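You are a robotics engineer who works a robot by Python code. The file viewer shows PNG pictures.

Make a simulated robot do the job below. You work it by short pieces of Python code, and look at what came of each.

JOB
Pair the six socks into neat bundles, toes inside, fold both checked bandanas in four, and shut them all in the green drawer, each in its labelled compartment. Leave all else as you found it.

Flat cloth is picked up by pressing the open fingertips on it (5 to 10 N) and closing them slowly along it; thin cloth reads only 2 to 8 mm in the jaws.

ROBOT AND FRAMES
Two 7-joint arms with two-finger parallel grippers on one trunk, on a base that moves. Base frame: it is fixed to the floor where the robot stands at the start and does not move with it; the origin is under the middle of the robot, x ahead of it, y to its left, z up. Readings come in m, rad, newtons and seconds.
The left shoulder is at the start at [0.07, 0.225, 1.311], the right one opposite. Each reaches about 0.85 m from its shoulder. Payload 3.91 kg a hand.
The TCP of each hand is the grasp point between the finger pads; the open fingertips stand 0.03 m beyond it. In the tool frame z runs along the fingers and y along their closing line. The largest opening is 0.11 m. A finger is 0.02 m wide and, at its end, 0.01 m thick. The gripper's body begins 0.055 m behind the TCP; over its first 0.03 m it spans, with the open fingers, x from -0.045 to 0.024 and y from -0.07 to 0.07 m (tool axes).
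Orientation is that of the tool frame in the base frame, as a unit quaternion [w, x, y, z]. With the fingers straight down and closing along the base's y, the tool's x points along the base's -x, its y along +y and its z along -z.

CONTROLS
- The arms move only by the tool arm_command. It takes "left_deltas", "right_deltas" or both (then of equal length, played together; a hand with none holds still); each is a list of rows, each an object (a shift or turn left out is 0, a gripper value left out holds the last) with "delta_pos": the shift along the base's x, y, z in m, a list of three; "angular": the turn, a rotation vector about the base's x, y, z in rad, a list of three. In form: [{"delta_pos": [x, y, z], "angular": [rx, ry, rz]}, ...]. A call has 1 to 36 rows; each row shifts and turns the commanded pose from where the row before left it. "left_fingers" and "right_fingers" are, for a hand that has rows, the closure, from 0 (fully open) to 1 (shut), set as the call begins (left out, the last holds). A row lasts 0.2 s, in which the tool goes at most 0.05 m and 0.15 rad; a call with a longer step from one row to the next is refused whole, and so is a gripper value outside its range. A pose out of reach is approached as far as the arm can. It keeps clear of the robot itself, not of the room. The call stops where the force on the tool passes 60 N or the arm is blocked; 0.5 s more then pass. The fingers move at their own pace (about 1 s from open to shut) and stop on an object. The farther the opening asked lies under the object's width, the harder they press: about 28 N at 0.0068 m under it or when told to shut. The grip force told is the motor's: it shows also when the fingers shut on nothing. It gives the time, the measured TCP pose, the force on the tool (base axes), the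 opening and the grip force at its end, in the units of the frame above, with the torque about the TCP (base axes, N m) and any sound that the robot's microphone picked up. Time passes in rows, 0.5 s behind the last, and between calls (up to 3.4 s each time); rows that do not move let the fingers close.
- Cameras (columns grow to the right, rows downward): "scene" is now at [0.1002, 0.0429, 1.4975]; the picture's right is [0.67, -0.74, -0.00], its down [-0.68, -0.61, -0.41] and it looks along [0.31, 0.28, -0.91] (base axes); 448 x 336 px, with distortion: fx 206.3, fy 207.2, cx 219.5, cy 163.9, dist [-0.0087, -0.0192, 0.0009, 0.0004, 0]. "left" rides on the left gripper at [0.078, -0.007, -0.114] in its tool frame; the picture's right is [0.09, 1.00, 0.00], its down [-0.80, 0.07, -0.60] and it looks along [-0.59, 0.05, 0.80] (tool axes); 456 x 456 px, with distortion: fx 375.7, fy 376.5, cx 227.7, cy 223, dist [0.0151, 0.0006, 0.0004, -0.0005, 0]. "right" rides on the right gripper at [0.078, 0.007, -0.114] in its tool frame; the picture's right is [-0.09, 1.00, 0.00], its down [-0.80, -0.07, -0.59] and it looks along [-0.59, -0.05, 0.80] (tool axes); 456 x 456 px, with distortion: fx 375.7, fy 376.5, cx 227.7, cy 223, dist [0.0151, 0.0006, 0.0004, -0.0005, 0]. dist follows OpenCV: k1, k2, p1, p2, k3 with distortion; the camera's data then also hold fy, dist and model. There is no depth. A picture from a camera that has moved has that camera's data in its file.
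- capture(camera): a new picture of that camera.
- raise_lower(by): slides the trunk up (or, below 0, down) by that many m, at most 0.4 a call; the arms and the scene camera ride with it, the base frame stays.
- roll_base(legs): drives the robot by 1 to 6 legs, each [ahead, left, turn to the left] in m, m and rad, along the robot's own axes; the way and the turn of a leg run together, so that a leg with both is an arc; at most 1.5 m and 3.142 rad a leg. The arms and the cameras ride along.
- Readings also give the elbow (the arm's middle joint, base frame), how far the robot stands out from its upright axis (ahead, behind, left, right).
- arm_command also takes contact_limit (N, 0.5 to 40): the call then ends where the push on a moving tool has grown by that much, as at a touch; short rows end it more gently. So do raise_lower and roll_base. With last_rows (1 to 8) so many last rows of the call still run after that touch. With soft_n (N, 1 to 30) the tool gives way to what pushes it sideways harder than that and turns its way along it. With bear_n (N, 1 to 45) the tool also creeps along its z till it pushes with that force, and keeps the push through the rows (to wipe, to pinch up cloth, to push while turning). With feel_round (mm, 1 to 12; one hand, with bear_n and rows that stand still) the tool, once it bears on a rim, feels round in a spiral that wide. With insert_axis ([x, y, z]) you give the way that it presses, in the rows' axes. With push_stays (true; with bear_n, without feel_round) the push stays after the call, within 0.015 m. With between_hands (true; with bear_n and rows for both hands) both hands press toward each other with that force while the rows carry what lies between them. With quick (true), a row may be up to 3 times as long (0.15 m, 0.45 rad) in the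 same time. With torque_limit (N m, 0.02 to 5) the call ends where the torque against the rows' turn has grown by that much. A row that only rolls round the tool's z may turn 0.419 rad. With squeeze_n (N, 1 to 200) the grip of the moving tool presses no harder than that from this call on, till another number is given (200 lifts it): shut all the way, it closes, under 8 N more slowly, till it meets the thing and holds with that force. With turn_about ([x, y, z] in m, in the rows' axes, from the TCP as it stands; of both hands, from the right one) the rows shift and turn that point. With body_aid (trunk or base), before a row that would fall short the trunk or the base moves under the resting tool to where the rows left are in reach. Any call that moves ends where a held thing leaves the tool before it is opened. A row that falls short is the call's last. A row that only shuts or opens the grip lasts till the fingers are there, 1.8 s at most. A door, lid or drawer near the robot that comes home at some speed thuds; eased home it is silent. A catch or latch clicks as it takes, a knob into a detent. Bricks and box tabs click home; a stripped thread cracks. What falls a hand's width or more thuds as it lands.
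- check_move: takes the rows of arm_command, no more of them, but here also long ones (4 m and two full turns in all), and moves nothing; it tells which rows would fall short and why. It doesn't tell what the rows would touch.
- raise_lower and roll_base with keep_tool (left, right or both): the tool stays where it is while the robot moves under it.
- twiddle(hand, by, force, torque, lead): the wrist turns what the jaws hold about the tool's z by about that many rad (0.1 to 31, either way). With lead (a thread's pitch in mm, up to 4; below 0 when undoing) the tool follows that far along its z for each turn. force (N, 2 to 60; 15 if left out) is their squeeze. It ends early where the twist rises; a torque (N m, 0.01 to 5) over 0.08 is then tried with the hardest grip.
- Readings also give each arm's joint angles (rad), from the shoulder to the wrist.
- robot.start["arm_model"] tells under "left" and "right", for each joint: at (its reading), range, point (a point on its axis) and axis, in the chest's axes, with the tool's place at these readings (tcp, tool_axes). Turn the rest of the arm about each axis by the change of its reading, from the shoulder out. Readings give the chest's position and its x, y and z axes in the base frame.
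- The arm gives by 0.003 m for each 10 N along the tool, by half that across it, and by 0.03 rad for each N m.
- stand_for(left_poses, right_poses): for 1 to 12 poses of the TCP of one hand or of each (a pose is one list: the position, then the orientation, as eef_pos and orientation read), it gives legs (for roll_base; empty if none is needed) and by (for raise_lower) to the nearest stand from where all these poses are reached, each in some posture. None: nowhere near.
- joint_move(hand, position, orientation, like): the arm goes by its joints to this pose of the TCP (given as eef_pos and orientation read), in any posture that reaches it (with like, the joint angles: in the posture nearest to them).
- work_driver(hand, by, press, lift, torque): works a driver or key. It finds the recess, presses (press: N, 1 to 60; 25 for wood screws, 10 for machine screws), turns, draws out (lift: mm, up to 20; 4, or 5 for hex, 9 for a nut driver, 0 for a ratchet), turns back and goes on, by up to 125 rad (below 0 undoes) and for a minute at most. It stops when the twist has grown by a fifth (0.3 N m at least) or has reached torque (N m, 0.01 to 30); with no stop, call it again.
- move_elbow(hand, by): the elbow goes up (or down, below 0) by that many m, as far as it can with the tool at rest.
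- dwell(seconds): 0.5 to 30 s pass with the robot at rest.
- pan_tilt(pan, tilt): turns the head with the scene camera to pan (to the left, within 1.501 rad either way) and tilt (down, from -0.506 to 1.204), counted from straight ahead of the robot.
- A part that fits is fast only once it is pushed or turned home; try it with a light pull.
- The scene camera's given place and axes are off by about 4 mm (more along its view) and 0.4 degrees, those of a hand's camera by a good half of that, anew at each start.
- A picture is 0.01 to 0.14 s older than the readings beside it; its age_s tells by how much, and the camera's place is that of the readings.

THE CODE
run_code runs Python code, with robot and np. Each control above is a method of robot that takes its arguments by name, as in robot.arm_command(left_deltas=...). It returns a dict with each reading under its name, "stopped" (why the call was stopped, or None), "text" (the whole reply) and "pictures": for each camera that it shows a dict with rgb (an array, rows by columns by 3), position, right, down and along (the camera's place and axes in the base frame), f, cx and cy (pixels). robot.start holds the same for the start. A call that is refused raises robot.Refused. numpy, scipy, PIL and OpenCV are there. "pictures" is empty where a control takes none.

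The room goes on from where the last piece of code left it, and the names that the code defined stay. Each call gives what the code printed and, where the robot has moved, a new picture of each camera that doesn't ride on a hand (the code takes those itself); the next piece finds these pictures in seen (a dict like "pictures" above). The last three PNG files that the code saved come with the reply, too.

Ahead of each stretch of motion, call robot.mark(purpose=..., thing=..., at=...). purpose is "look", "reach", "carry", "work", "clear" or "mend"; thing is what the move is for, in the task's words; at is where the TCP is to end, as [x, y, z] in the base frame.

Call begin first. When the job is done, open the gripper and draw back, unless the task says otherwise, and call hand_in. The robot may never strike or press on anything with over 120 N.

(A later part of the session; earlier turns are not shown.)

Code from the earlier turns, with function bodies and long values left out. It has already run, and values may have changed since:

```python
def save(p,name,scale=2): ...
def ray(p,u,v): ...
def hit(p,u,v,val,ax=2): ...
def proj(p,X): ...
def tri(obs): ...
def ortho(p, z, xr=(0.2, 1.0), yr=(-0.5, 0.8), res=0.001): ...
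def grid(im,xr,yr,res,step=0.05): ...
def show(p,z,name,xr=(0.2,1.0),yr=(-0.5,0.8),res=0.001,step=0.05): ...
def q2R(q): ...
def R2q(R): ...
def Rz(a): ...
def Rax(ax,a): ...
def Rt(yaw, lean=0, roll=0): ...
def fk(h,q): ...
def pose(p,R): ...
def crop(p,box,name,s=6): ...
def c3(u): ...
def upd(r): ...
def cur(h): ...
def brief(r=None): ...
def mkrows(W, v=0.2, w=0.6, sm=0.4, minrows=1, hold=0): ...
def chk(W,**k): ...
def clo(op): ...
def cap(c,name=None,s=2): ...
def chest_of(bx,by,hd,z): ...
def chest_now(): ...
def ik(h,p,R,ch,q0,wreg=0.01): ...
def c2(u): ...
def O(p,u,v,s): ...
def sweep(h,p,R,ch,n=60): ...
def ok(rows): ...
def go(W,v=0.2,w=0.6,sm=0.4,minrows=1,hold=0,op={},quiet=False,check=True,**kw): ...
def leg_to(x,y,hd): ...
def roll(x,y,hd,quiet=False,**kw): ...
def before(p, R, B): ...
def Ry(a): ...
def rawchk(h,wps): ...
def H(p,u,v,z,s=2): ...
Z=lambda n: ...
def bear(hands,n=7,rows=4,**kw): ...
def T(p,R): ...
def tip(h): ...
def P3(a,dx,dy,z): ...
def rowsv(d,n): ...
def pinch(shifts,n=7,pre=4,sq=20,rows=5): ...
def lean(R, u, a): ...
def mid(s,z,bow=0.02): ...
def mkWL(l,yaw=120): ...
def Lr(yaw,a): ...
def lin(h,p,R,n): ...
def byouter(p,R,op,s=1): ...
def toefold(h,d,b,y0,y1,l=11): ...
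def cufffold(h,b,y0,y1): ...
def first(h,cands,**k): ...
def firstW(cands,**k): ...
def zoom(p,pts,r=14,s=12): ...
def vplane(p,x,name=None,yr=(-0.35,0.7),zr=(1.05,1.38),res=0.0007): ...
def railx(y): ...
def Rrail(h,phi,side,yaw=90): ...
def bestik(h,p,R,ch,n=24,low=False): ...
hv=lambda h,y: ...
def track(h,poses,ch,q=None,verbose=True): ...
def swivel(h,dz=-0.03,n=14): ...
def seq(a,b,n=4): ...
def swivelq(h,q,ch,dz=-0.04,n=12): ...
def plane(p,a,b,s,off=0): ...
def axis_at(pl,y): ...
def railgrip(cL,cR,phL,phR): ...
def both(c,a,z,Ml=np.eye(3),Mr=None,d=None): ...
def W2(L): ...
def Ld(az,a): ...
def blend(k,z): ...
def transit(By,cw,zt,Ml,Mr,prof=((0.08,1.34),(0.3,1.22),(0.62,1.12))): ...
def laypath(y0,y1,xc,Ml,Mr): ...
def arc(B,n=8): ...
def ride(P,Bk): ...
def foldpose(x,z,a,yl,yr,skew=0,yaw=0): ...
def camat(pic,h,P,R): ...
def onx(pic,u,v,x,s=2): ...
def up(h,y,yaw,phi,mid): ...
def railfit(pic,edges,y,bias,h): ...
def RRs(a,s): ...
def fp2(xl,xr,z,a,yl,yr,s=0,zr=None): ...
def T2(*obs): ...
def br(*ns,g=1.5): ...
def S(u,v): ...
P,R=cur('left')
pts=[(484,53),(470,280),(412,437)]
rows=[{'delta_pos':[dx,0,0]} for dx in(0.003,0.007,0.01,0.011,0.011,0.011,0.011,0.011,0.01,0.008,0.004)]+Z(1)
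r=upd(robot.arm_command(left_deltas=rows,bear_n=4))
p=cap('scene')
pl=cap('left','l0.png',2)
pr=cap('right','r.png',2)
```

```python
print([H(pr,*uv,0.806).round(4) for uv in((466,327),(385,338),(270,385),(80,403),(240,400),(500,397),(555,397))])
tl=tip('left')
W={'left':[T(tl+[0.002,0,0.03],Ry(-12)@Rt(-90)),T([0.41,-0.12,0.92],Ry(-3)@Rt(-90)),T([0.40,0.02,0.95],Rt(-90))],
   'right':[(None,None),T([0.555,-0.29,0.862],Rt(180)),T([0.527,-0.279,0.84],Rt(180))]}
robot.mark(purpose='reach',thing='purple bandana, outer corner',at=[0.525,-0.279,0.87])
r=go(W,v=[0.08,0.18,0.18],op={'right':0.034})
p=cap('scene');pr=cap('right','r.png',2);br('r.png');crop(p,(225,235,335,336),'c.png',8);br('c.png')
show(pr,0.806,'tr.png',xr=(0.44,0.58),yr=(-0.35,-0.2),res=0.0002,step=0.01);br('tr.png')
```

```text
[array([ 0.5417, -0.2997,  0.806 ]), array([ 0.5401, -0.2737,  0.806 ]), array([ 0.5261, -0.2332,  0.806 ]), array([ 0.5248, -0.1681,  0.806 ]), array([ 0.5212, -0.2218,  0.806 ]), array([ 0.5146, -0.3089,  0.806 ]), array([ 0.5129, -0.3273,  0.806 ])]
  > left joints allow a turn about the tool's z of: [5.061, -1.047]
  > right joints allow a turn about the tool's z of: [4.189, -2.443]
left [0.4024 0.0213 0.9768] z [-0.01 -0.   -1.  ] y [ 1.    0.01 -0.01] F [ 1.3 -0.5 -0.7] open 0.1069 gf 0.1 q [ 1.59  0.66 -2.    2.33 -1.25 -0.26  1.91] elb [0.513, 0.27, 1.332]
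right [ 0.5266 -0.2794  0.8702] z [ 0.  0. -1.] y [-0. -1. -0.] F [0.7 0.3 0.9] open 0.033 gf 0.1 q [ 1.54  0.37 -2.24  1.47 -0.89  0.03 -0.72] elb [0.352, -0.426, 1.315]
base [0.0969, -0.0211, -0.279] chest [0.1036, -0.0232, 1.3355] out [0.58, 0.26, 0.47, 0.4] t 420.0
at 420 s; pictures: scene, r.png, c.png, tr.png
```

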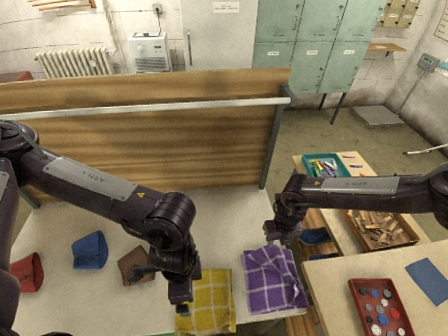

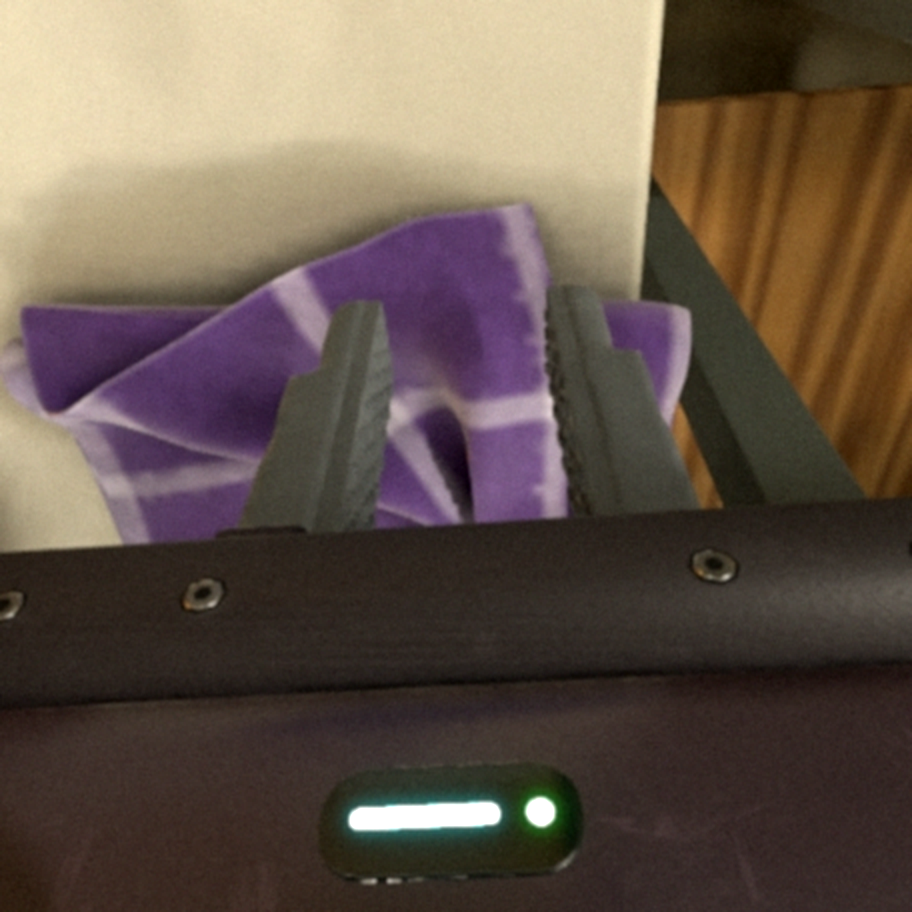

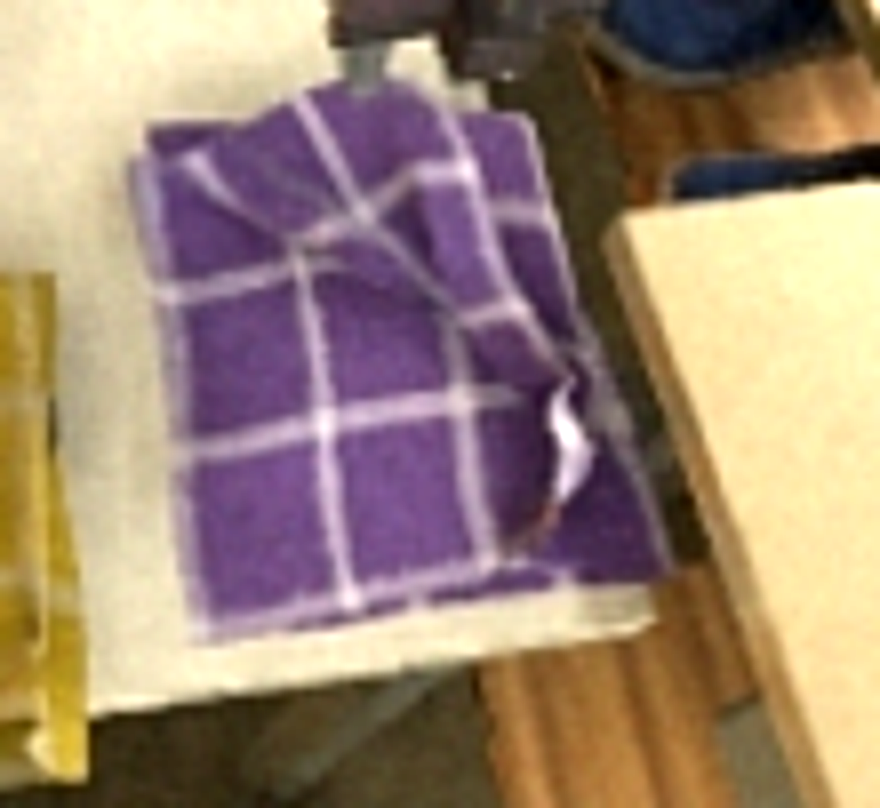

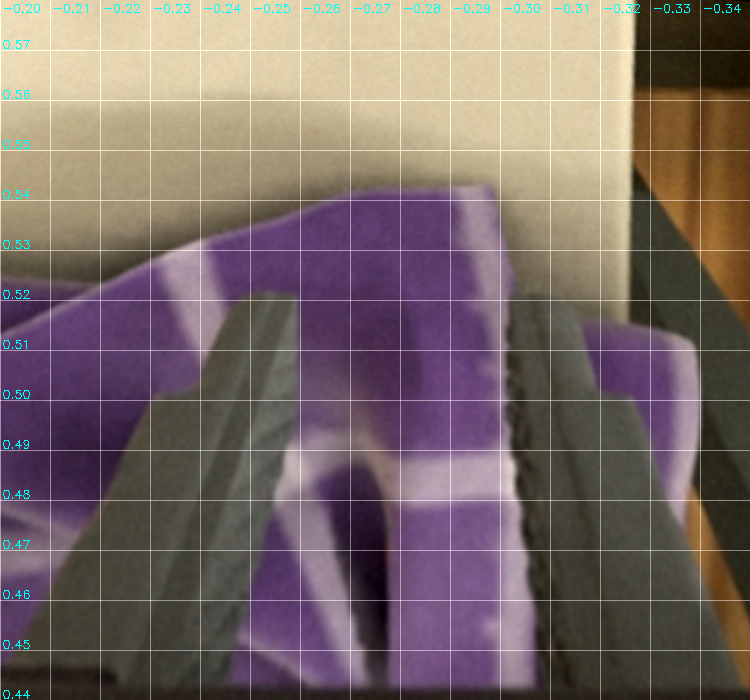

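```python
RS=Rt(180)
r=go({'right':[T([0.536,-0.272,0.822],RS),T([0.535,-0.271,0.806],RS)]},v=[0.06,0.04],op={'right':0.038},quiet=True)
robot.mark(purpose='work',thing='purple bandana, pinch the outer corner',at=[0.535,-0.254,0.832])
r=pinch({'right':[0.0,0.017]},n=6,rows=6)
pr=cap('right','r.png',2);br('r.png')
```

```text
pressed [('right', array([ 0.5357, -0.271 ,  0.8312]), [-1.0, -2.1, 5.4])]
  > right joints allow a turn about the tool's z of: [6.283, -2.443]
left [0.4022 0.0217 0.9768] z [-0.01 -0.   -1.  ] y [ 1.    0.01 -0.01] F [ 1.4 -0.2 -0.4] open 0.1069 gf 0.1 q [ 1.59  0.66 -2.    2.33 -1.25 -0.26  1.91] elb [0.513, 0.27, 1.332]
right [ 0.5356 -0.2535  0.8312] z [-0. -0. -1.] y [ 0.01 -1.   -0.  ] F [ 0.2 -2.1  5. ] open 0.0109 gf 0.6 q [ 1.41  0.27 -2.19  1.3  -0.89  0.01 -0.76] elb [0.363, -0.398, 1.277]
base [0.0969, -0.0211, -0.279] chest [0.103, -0.0224, 1.3352] out [0.59, 0.26, 0.47, 0.37] t 426.2
at 426 s; pictures: scene, r.png
```

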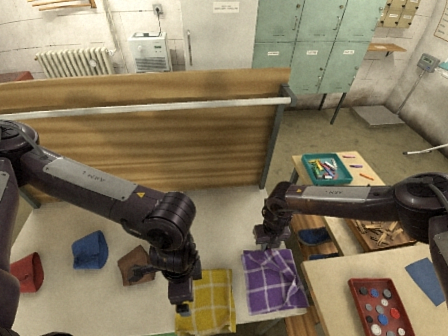

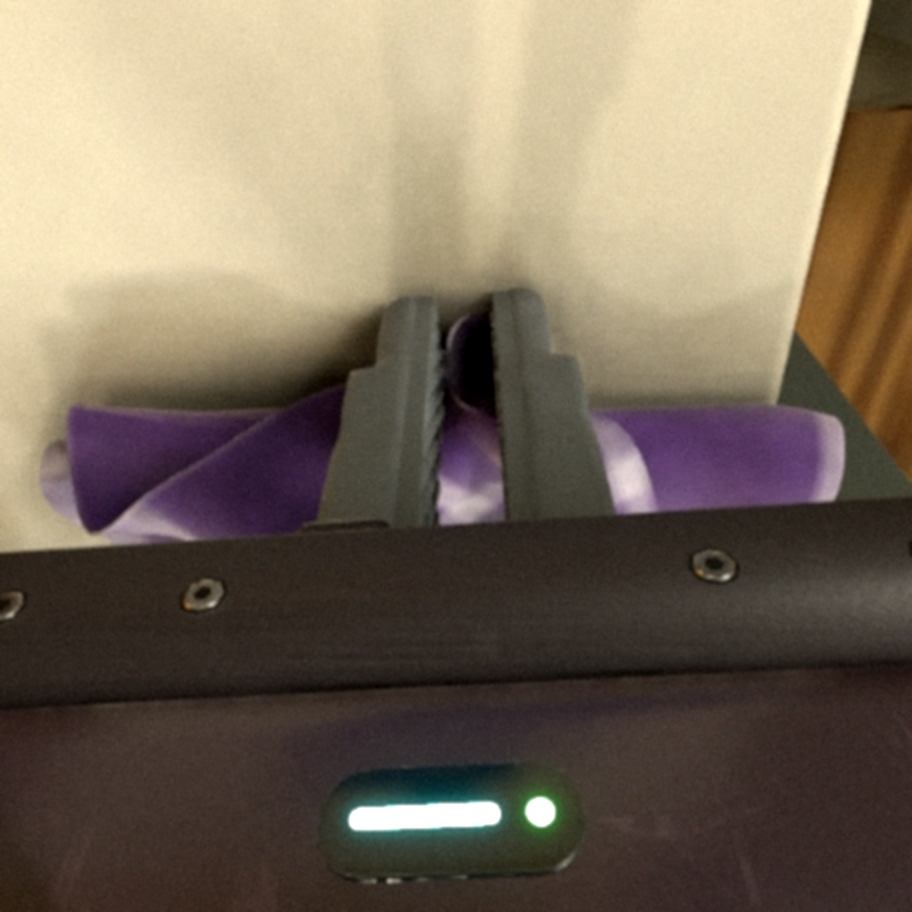

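```python
r=upd(robot.arm_command(right_deltas=[{'delta_pos':[0,0.001,0.001]}]+Z(2),right_fingers=1.0,squeeze_n=15));brief(r)
pr=cap('right','r.png',2);br('r.png')
```

```text
> right joints allow a turn about the tool's z of: [6.283, -2.443]
left [0.4022 0.0214 0.9769] z [-0.01 -0.   -1.  ] y [ 1.    0.01 -0.01] F [ 1.4  0.1 -0.6] open 0.1069 gf 0.1 q [ 1.59  0.66 -2.    2.33 -1.25 -0.26  1.91] elb [0.513, 0.27, 1.332]
right [ 0.5355 -0.2528  0.8312] z [-0.01 -0.   -1.  ] y [ 0.01 -1.   -0.  ] F [ 0.8 -2.8  5.2] open 0.0021 gf 14.8 q [ 1.41  0.26 -2.19  1.3  -0.89  0.01 -0.76] elb [0.363, -0.397, 1.277]
base [0.0969, -0.0211, -0.279] chest [0.1033, -0.0228, 1.3352] out [0.59, 0.26, 0.47, 0.37] t 427.6
at 428 s; pictures: scene, r.png
```

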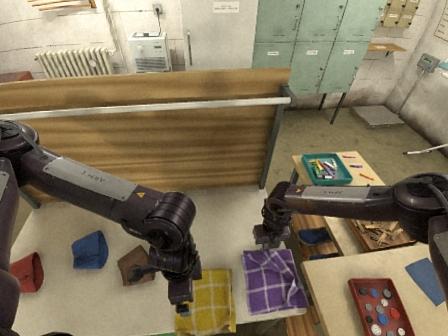

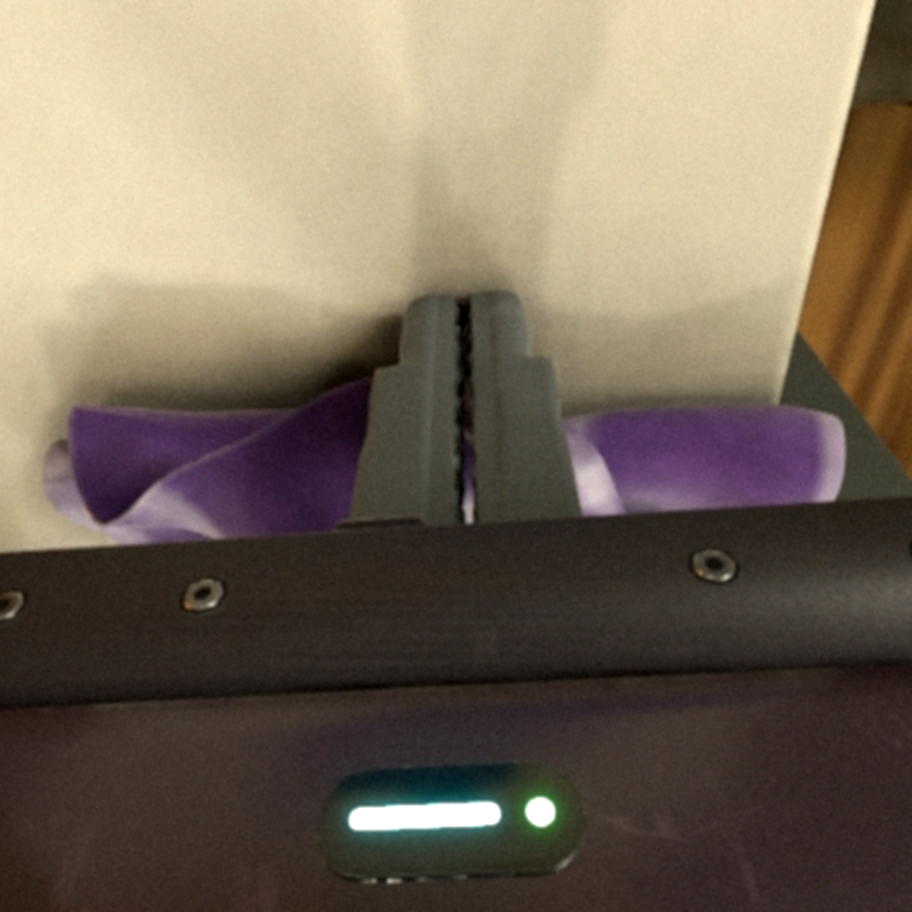

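```python
def Rd(a): return Ld(-45,a)@Rt(180)
print(Rd(35)[:,2])
Wr=[T([0.532,-0.252,0.822],Rd(0)),T([0.51,-0.243,0.862],Rd(7)),T([0.468,-0.222,0.888],Rd(17)),T([0.425,-0.198,0.87],Rd(28)),T([0.398,-0.183,0.832],Rd(36))]
Wl=[(None,None),T([0.40,0.05,0.95],Rt(-90)),T([0.40,0.10,0.955],Rt(-90)),T([0.40,0.14,0.96],Rt(-90)),T([0.40,0.16,0.96],Rt(-90))]
r=chk({'right':Wr},v=0.08)
robot.mark(purpose='work',thing='purple bandana, outer corner over',at=list(Wr[-1][0]))
r=firstW([{'right':Wr},{'right':Wr,'left':Wl}],v=[0.05,0.08,0.09,0.09,0.07])
p=cap('scene');pr=cap('right','r.png',2);br('r.png');crop(p,(225,235,335,336),'c.png',8);br('c.png');pl=cap('left','l.png',2);br('l.png')
```

```text
[ 0.4056 -0.4056 -0.8192]
17 rows: every row is in reach
  > right joints allow a turn about the tool's z of: [0.873, -2.094]
left [0.402  0.0212 0.977 ] z [-0.01 -0.   -1.  ] y [ 1.    0.01 -0.01] F [ 1.6 -0.5 -0.5] open 0.1069 gf 0.2 q [ 1.59  0.66 -2.    2.33 -1.25 -0.26  1.91] elb [0.513, 0.269, 1.332]
right [ 0.3851 -0.1706  0.8553] z [ 0.42 -0.42 -0.8 ] y [-0.1  -0.9   0.42] F [ 0.  -0.1  2.2] open 0.0021 gf 14.3 q [ 0.35  0.4  -1.29  1.81 -1.17 -1.77 -1.  ] elb [0.174, -0.38, 1.07]
base [0.0969, -0.0211, -0.279] chest [0.1021, -0.0223, 1.3353] out [0.39, 0.26, 0.47, 0.39] t 434.1
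at 434 s; pictures: scene, r.png, c.png, l.png
```

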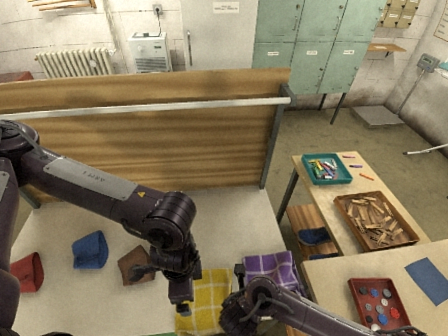

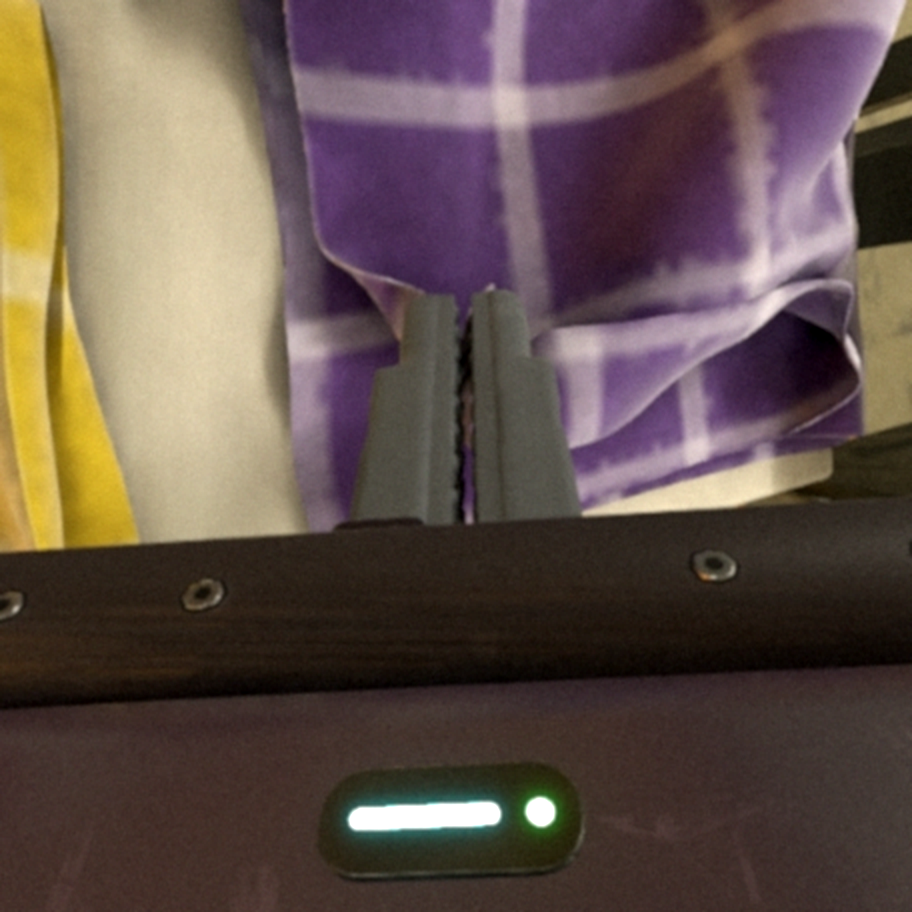

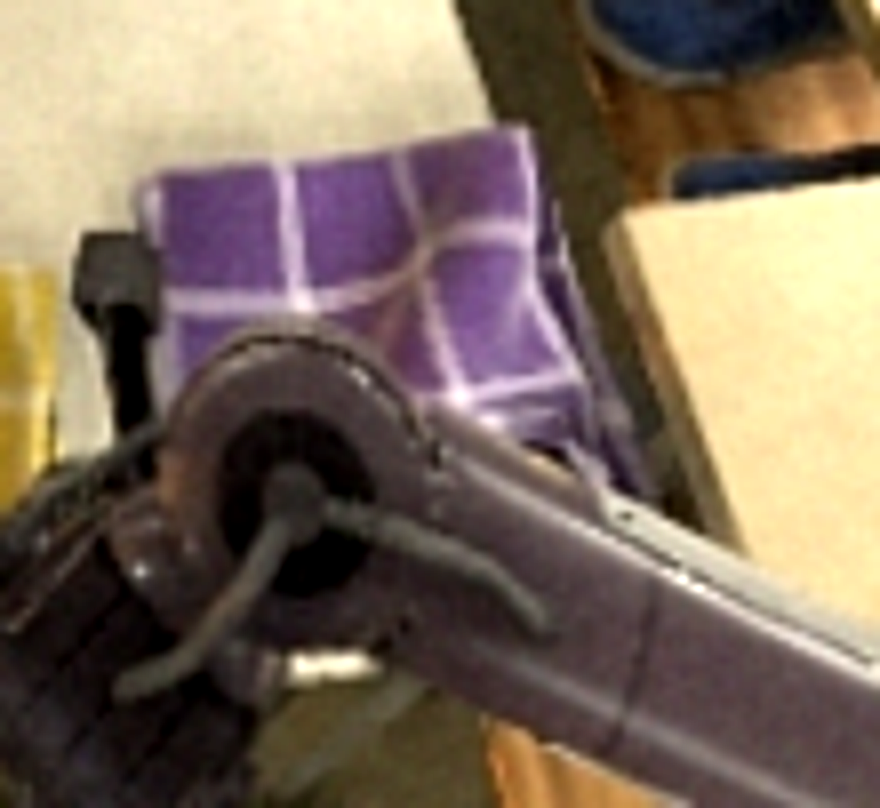

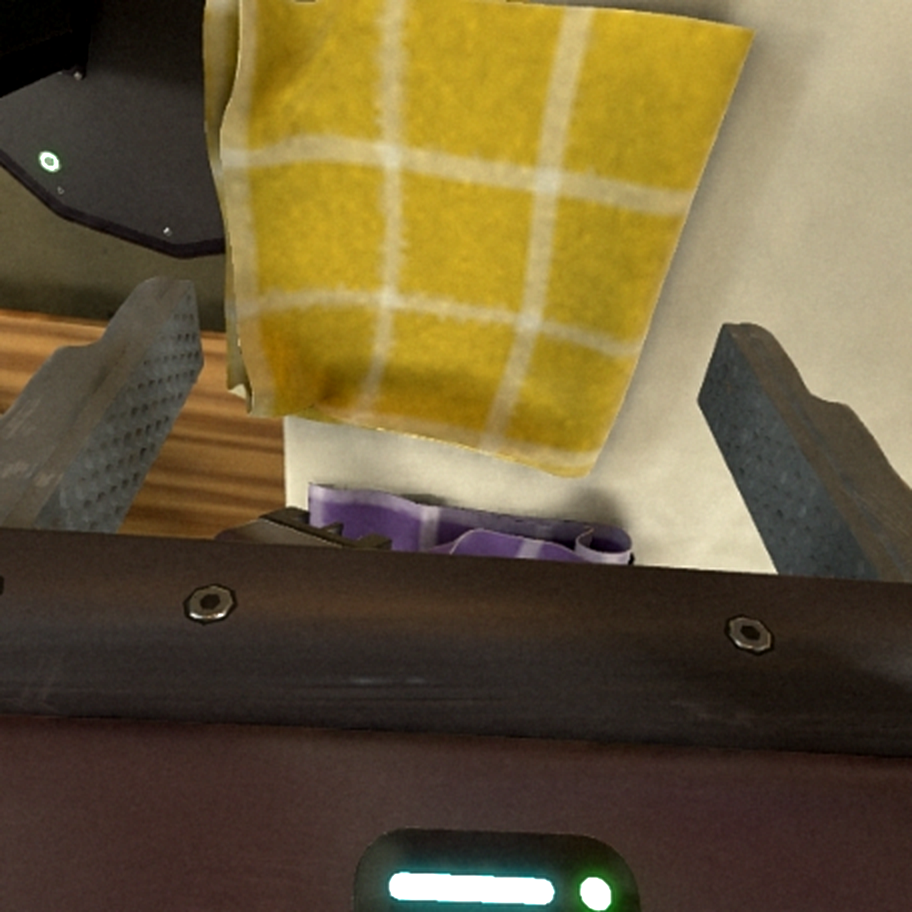

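```python
print([H(pr,*uv,z).round(3) for uv,z in(((300,90),0.818),((510,103),0.812),((292,340),0.804),((700,455),0.806),((755,280),0.812))])
tr=tip('right');R_=cur('right')[1];print(tr)
robot.mark(purpose='clear',thing='purple bandana',at=[0.335,-0.17,0.89])
W=[T(tr+[-0.008,0.003,-0.003],R_)]
r=go({'right':W},v=0.03,quiet=True);tr=tip('right')
r=first('right',[[T(tr+[-0.001,0,0],R_),T(tr+[-0.022,0.008,-0.002],R_),T(tr+[-0.05,0.008,0.008],Rd(30)),T(tr+[-0.055,-0.01,0.06],Rd(15))],
  [T(tr+[-0.001,0,0],R_),T(tr+[-0.022,0.005,-0.002],Rd(30)),T(tr+[-0.045,0.0,0.008],Rd(20)),T(tr+[-0.045,-0.02,0.06],Rd(10))]],v=[0.003,0.04,0.06,0.1],op={'right':0.024})
p=cap('scene');pr=cap('right','r.png',2);br('r.png');crop(p,(225,235,335,336),'c.png',8);br('c.png')
```

```text
[array([ 0.454, -0.164,  0.818]), array([ 0.449, -0.216,  0.812]), array([ 0.404, -0.154,  0.804]), array([ 0.349, -0.264,  0.806]), array([ 0.396, -0.285,  0.812])]
[ 0.3978 -0.1831  0.8312]
  > right joints allow a turn about the tool's z of: [1.571, -1.222]
left [0.4022 0.0211 0.977 ] z [-0.02 -0.   -1.  ] y [ 1.    0.01 -0.02] F [ 1.3 -0.8 -0.7] open 0.1069 gf 0.1 q [ 1.59  0.66 -2.    2.33 -1.25 -0.26  1.91] elb [0.513, 0.27, 1.332]
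right [ 0.3296 -0.1849  0.9171] z [ 0.18 -0.18 -0.97] y [-0.02 -0.98  0.18] F [-1.8  1.1 -0.7] open 0.0242 gf 0.0 q [-0.34  0.3  -0.52  2.22 -1.01 -1.75 -1.83] elb [0.006, -0.311, 1.056]
base [0.0969, -0.0211, -0.279] chest [0.1015, -0.0222, 1.3353] out [0.39, 0.26, 0.47, 0.37] t 438.9
at 439 s; pictures: scene, r.png, c.png
```

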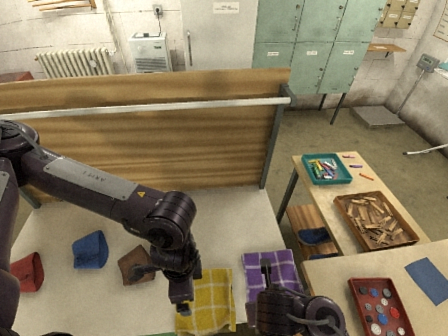

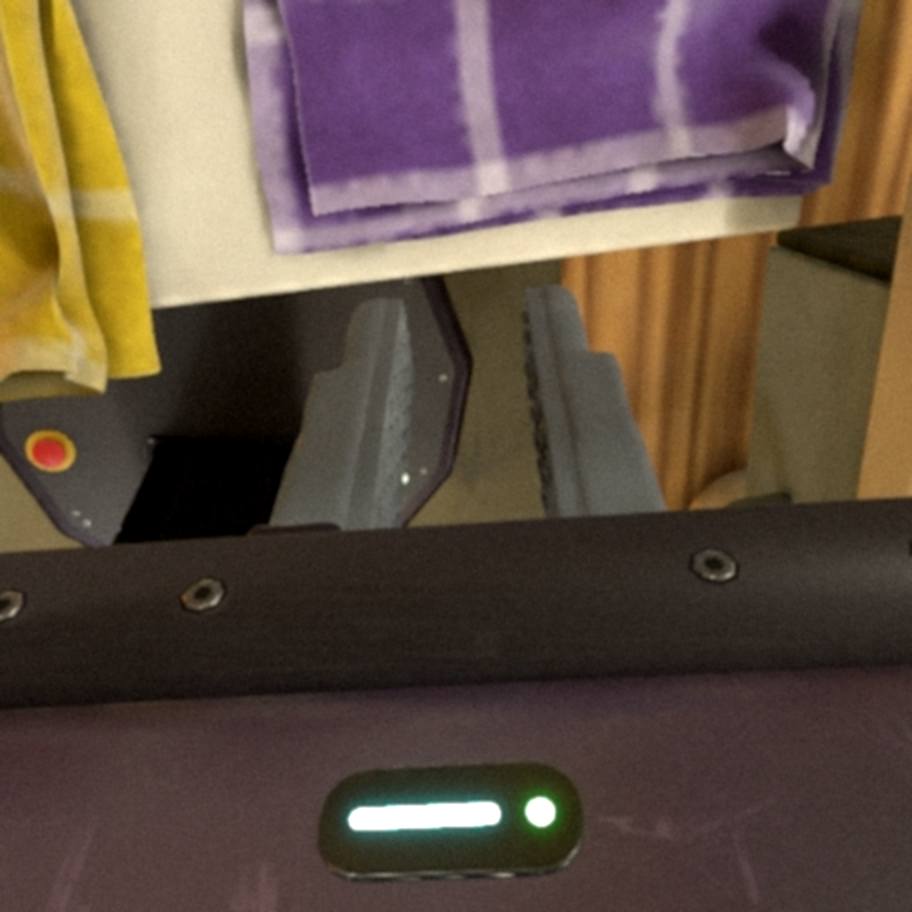

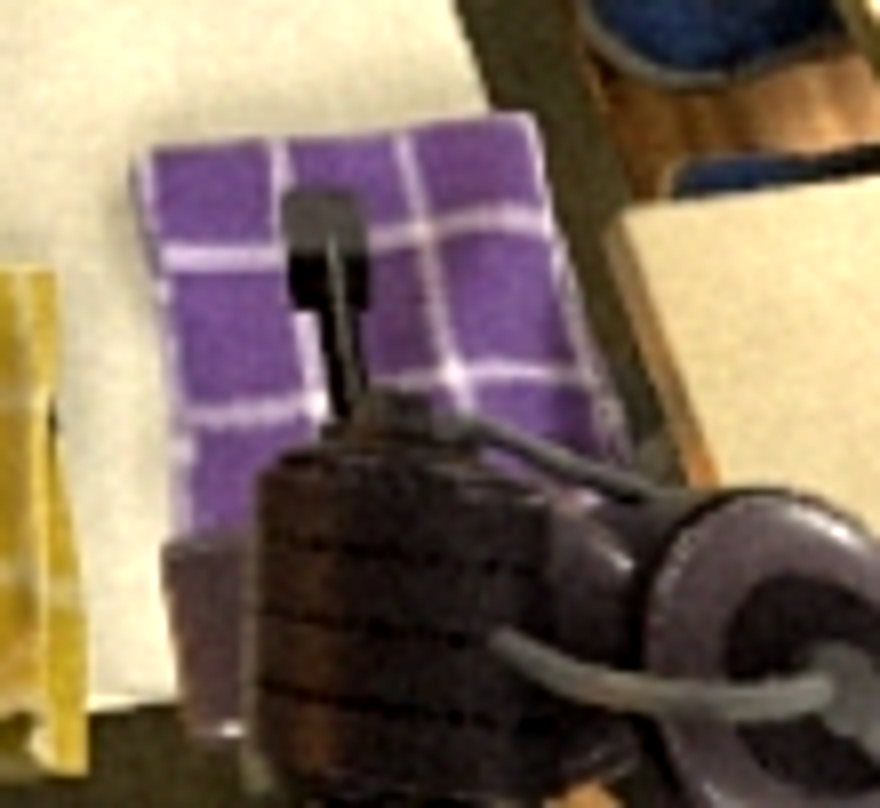

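```python
robot.mark(purpose='reach',thing='green drawer handle',at=[0.28,0.347,0.71])
r=roll(-0.15,0.12,0)
r=upd(robot.pan_tilt(pan=0.2,tilt=0.98))
p=cap('scene','sc.png',2)
show(p,0.803,'top.png',xr=(0.15,0.8),yr=(-0.4,0.72),res=0.001)
print(tip('left'),tip('right'))
```

```text
left [0.1282 0.2461 0.9773] z [-0.01 -0.   -1.  ] y [ 0.96  0.29 -0.01] F [ 1.6 -1.1 -2.2] open 0.1069 gf 0.1 q [ 1.59  0.66 -2.    2.33 -1.25 -0.26  1.91] elb [0.166, 0.515, 1.332]
right [0.1166 0.028  0.9174] z [ 0.23 -0.12 -0.97] y [ 0.26 -0.95  0.18] F [-1.2 -1.5 -0.3] open 0.0242 gf 0.0 q [-0.33  0.3  -0.52  2.22 -1.01 -1.75 -1.83] elb [-0.156, -0.185, 1.056]
base [-0.1473, 0.1174, 0.013] chest [-0.1481, 0.1197, 1.3353] out [0.39, 0.26, 0.47, 0.37] t 441.3
[0.1289 0.2454 0.947 ] [0.1246 0.0238 0.8881]
at 442 s; pictures: scene, sc.png, top.png
```

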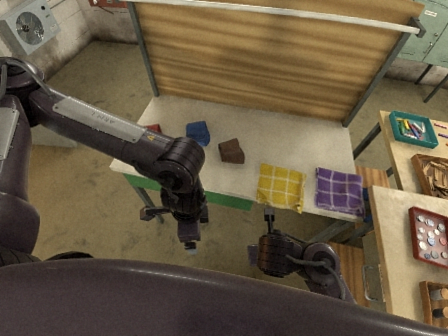

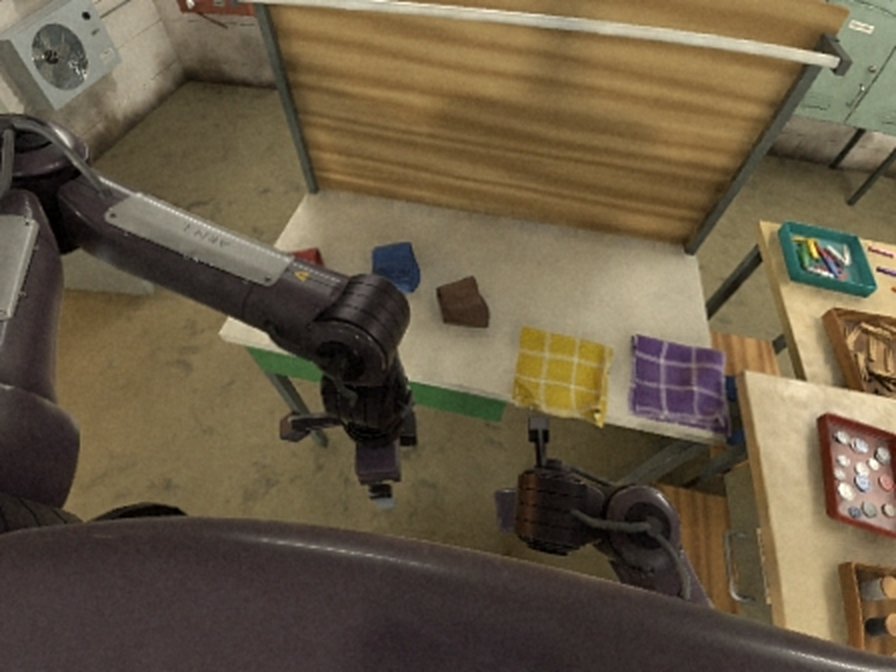

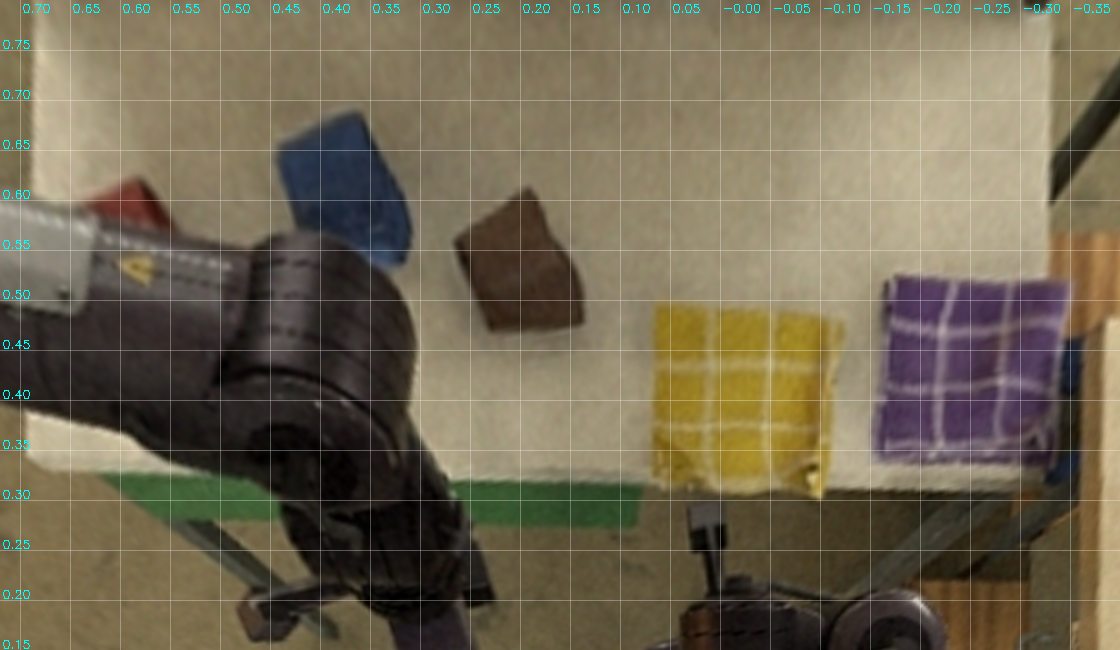

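```python
RH=Ry(62)@Rt(-90)
hc=np.array([0.296,0.347,0.698])
Wa=[T([0.17,0.30,0.86],Ry(25)@Rt(-85)),T(hc-0.055*RH[:,2],RH)]
Wb=[T(hc+0.016*RH[:,2],RH),T(hc+0.016*RH[:,2]+[-0.34,0,0],RH)]
r=chk({'left':Wa+Wb},v=0.2)
```

```text
22 rows: every row is in reach
at 442 s; pictures: scene
```

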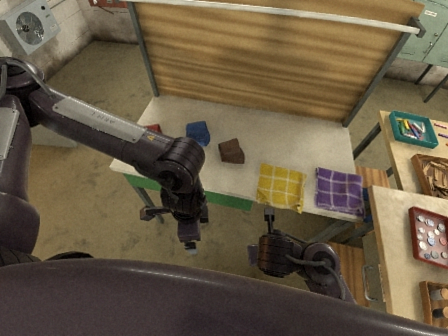

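```python
r=go({'left':Wa},v=0.2,op={'left':0.05})
p=cap('scene','sc.png',2);pl=cap('left','l.png',2);pr=cap('right','r.png',2)
```

```text
> left joints allow a turn about the tool's z of: [2.793, -4.712]
left [0.2204 0.3473 0.7381] z [ 0.88  0.   -0.47] y [0.47 0.   0.88] F [ 2.5  0.9 -1.2] open 0.0507 gf 0.0 q [ 0.56  0.58 -2.32  1.24  1.23 -0.75 -0.19] elb [0.044, 0.497, 1.109]
right [0.1173 0.0281 0.9172] z [ 0.23 -0.12 -0.97] y [ 0.25 -0.95  0.18] F [-1.4 -1.1  0.3] open 0.0242 gf 0.0 q [-0.33  0.3  -0.52  2.22 -1.01 -1.75 -1.83] elb [-0.156, -0.184, 1.056]
base [-0.1474, 0.1173, 0.013] chest [-0.1476, 0.1196, 1.3351] out [0.42, 0.26, 0.46, 0.37] t 445.5
at 446 s; pictures: scene, sc.png, l.png, r.png
```

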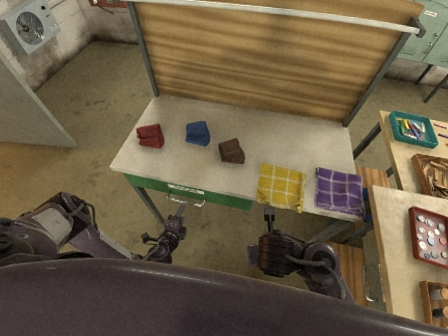

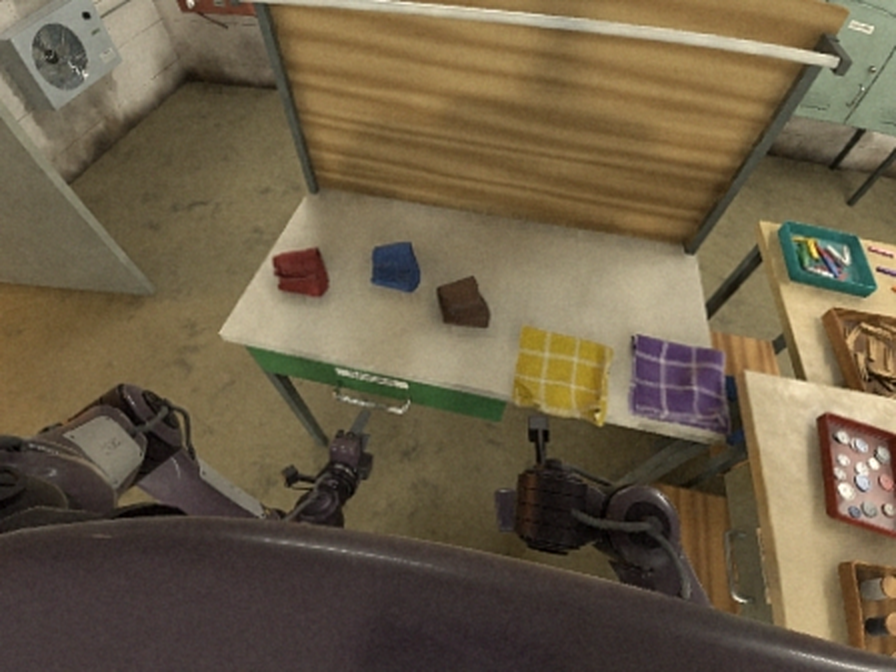

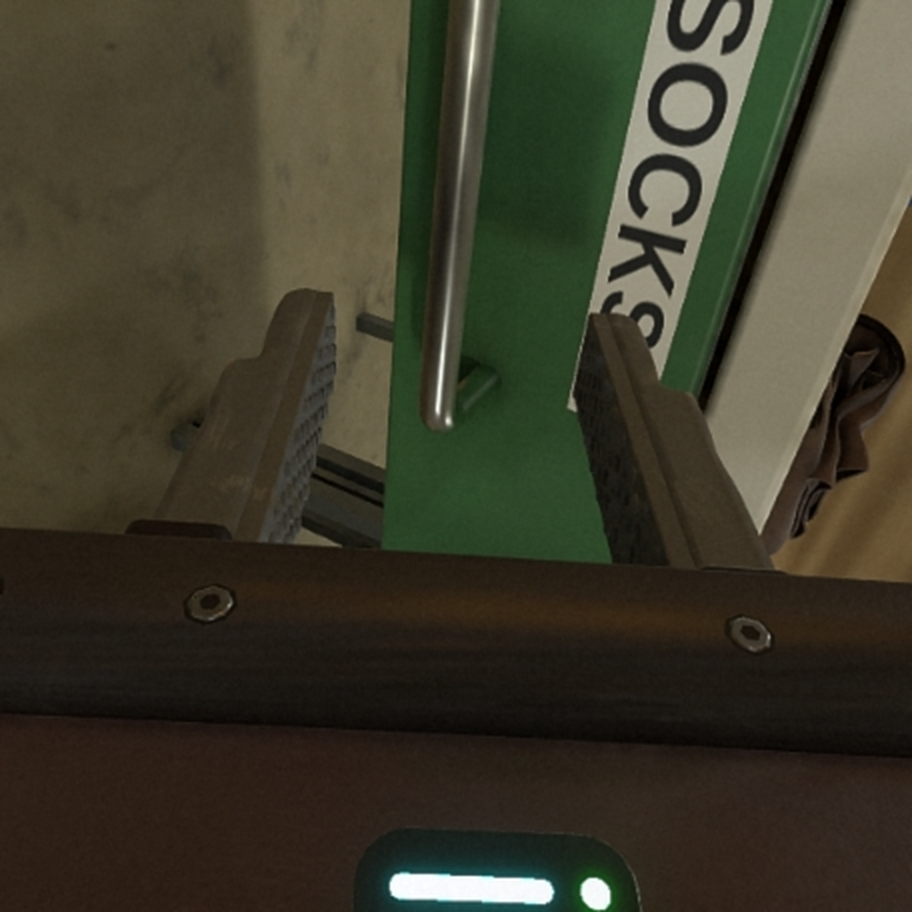

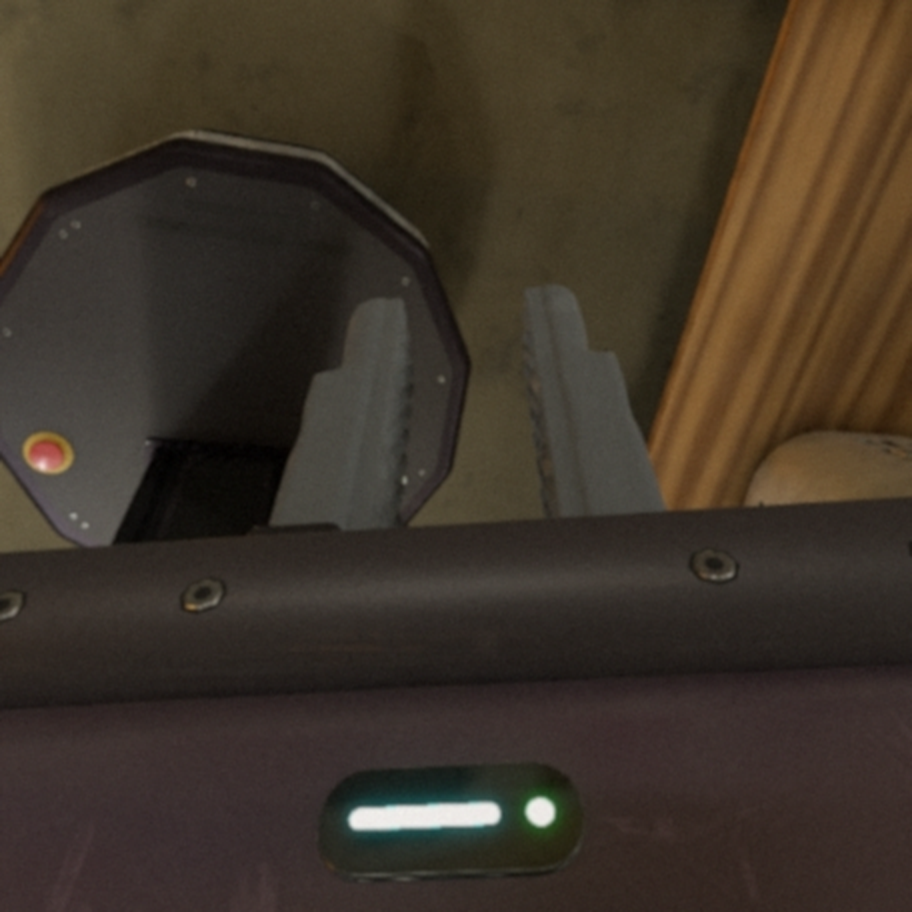

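```python
crop(p,(155,175,220,215),'c.png',14)
P1=plane(pl,(474,2),(438,405),2)
print('end',T2((pl,(438,418)),(p,(402,411))))
print('foot',T2((pl,(487,378)),(p,(408,402))))
print('label corner',T2((pl,(568,409)),(p,(408,389))))
for dv in(-1,0,1):
    P2=plane(p,(338,398+dv),(398,410+dv),2);print(dv,axis_at([P1,P2],0.347).round(4))
n1,_=plane(pl,(449,2),(421,400),2);n2,_=plane(pl,(500,2),(456,400),2);ang=np.arccos(abs(n1@n2));print('ang',ang,pl['position'])
```

```text
end (array([0.2976, 0.2867, 0.6954]), array([0.0009, 0.0009]))
foot (array([0.3246, 0.2837, 0.696 ]), array([0.0068, 0.0068]))
label corner (array([0.3364, 0.2814, 0.727 ]), array([0.0011, 0.0011]))
-1 [0.2998 0.6943]
0 [0.297  0.6957]
1 [0.2943 0.6971]
ang 0.05913514418971914 [0.1157 0.4248 0.7851]
at 446 s; pictures: c.png
```

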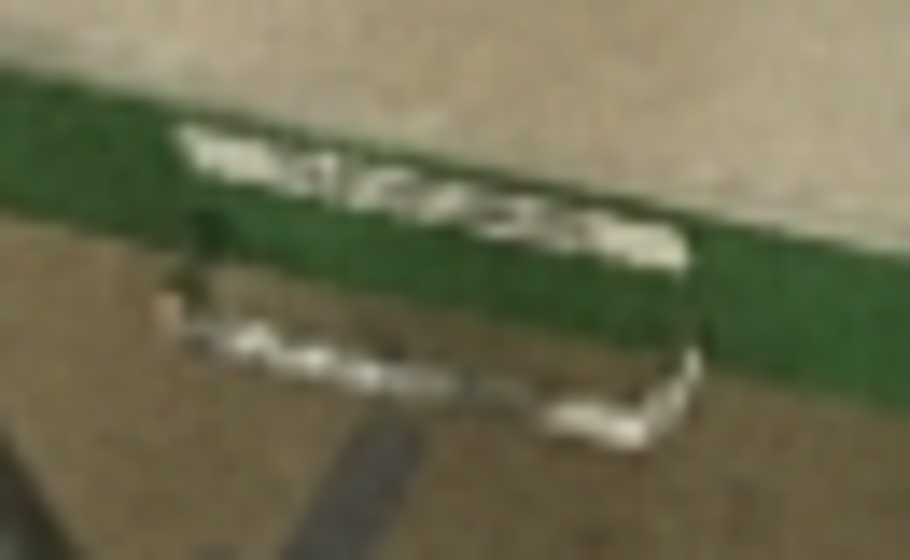

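```python
hc=np.array([0.297,0.351,0.6955]);RH=Rz(-0.8)@Ry(62)@Rt(-90)
robot.mark(purpose='reach',thing='green drawer handle',at=list(T(hc+0.018*RH[:,2],RH)[0]))
r=go({'left':[T(hc-0.015*RH[:,2],RH),T(hc+0.018*RH[:,2],RH)]},v=[0.09,0.05],op={'left':0.036},quiet=True)
r=upd(robot.arm_command(left_deltas=Z(2),left_fingers=1.0,squeeze_n=200));brief(r)
pl=cap('left','l.png',2)
```

```text
> left joints allow a turn about the tool's z of: [3.316, -4.887]
left [0.2869 0.3513 0.7015] z [ 0.88 -0.02 -0.47] y [ 0.47 -0.01  0.88] F [2.5 0.2 1.4] open 0.0117 gf 28.7 q [ 0.5   0.51 -2.09  0.96  0.96 -0.56 -0.04] elb [0.038, 0.475, 1.093]
right [0.1174 0.0279 0.9172] z [ 0.23 -0.12 -0.97] y [ 0.25 -0.95  0.18] F [-1.6 -0.9  0.2] open 0.0242 gf 0.1 q [-0.33  0.3  -0.52  2.22 -1.01 -1.75 -1.83] elb [-0.156, -0.185, 1.056]
base [-0.1473, 0.1173, 0.013] chest [-0.1475, 0.1194, 1.3355] out [0.47, 0.26, 0.43, 0.37] t 448.6
at 449 s; pictures: scene, l.png
```

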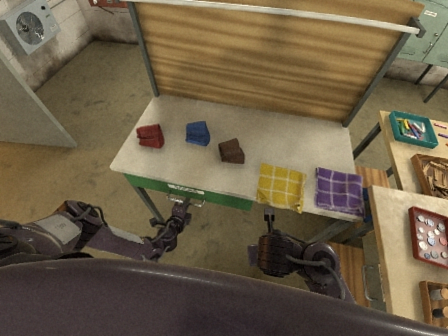

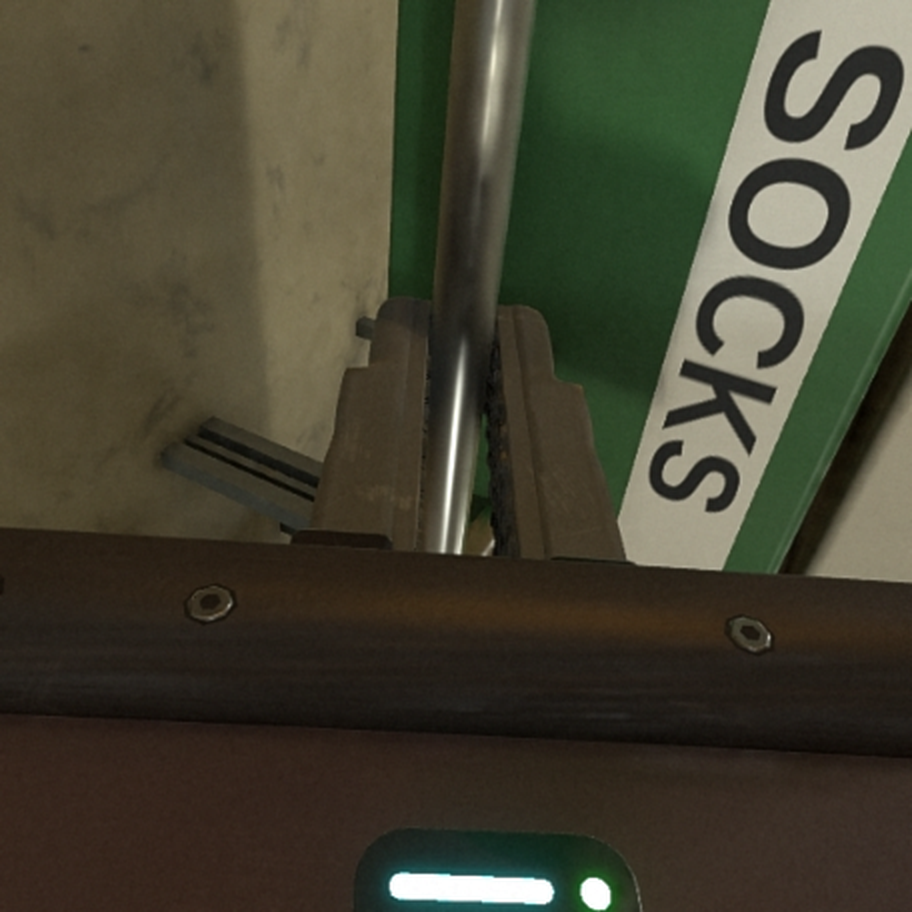

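```python
P0,R0h=cur('left');DIR=np.array([-1,0.0145,0])
robot.mark(purpose='work',thing='green drawer, pull open',at=list(P0+0.2*DIR))
r=go({'left':[(P0+0.02*DIR,None),(P0+0.2*DIR,None)]},v=[0.04,0.09],soft_n=8)
p=cap('scene','sc.png',2);pl=cap('left','l.png',2);crop(p,(85,150,275,275),'c.png',5)
```

```text
> left joints allow a turn about the tool's z of: [2.618, -4.712]
left [0.0949 0.3549 0.7013] z [ 0.89 -0.02 -0.46] y [ 0.46 -0.    0.89] F [17.4  1.3 -1.1] open 0.0117 gf 27.8 q [ 0.15  0.52 -2.14  1.    1.43 -0.54 -0.29] elb [-0.053, 0.479, 1.068]
right [0.118  0.0281 0.917 ] z [ 0.22 -0.13 -0.97] y [ 0.25 -0.95  0.18] F [-1.2 -0.4  0.4] open 0.0242 gf 0.0 q [-0.33  0.3  -0.52  2.22 -1.01 -1.75 -1.82] elb [-0.156, -0.185, 1.056]
base [-0.1473, 0.1173, 0.013] chest [-0.1459, 0.1198, 1.3355] out [0.34, 0.26, 0.44, 0.37] t 452.0
at 452 s; pictures: scene, sc.png, l.png, c.png
```

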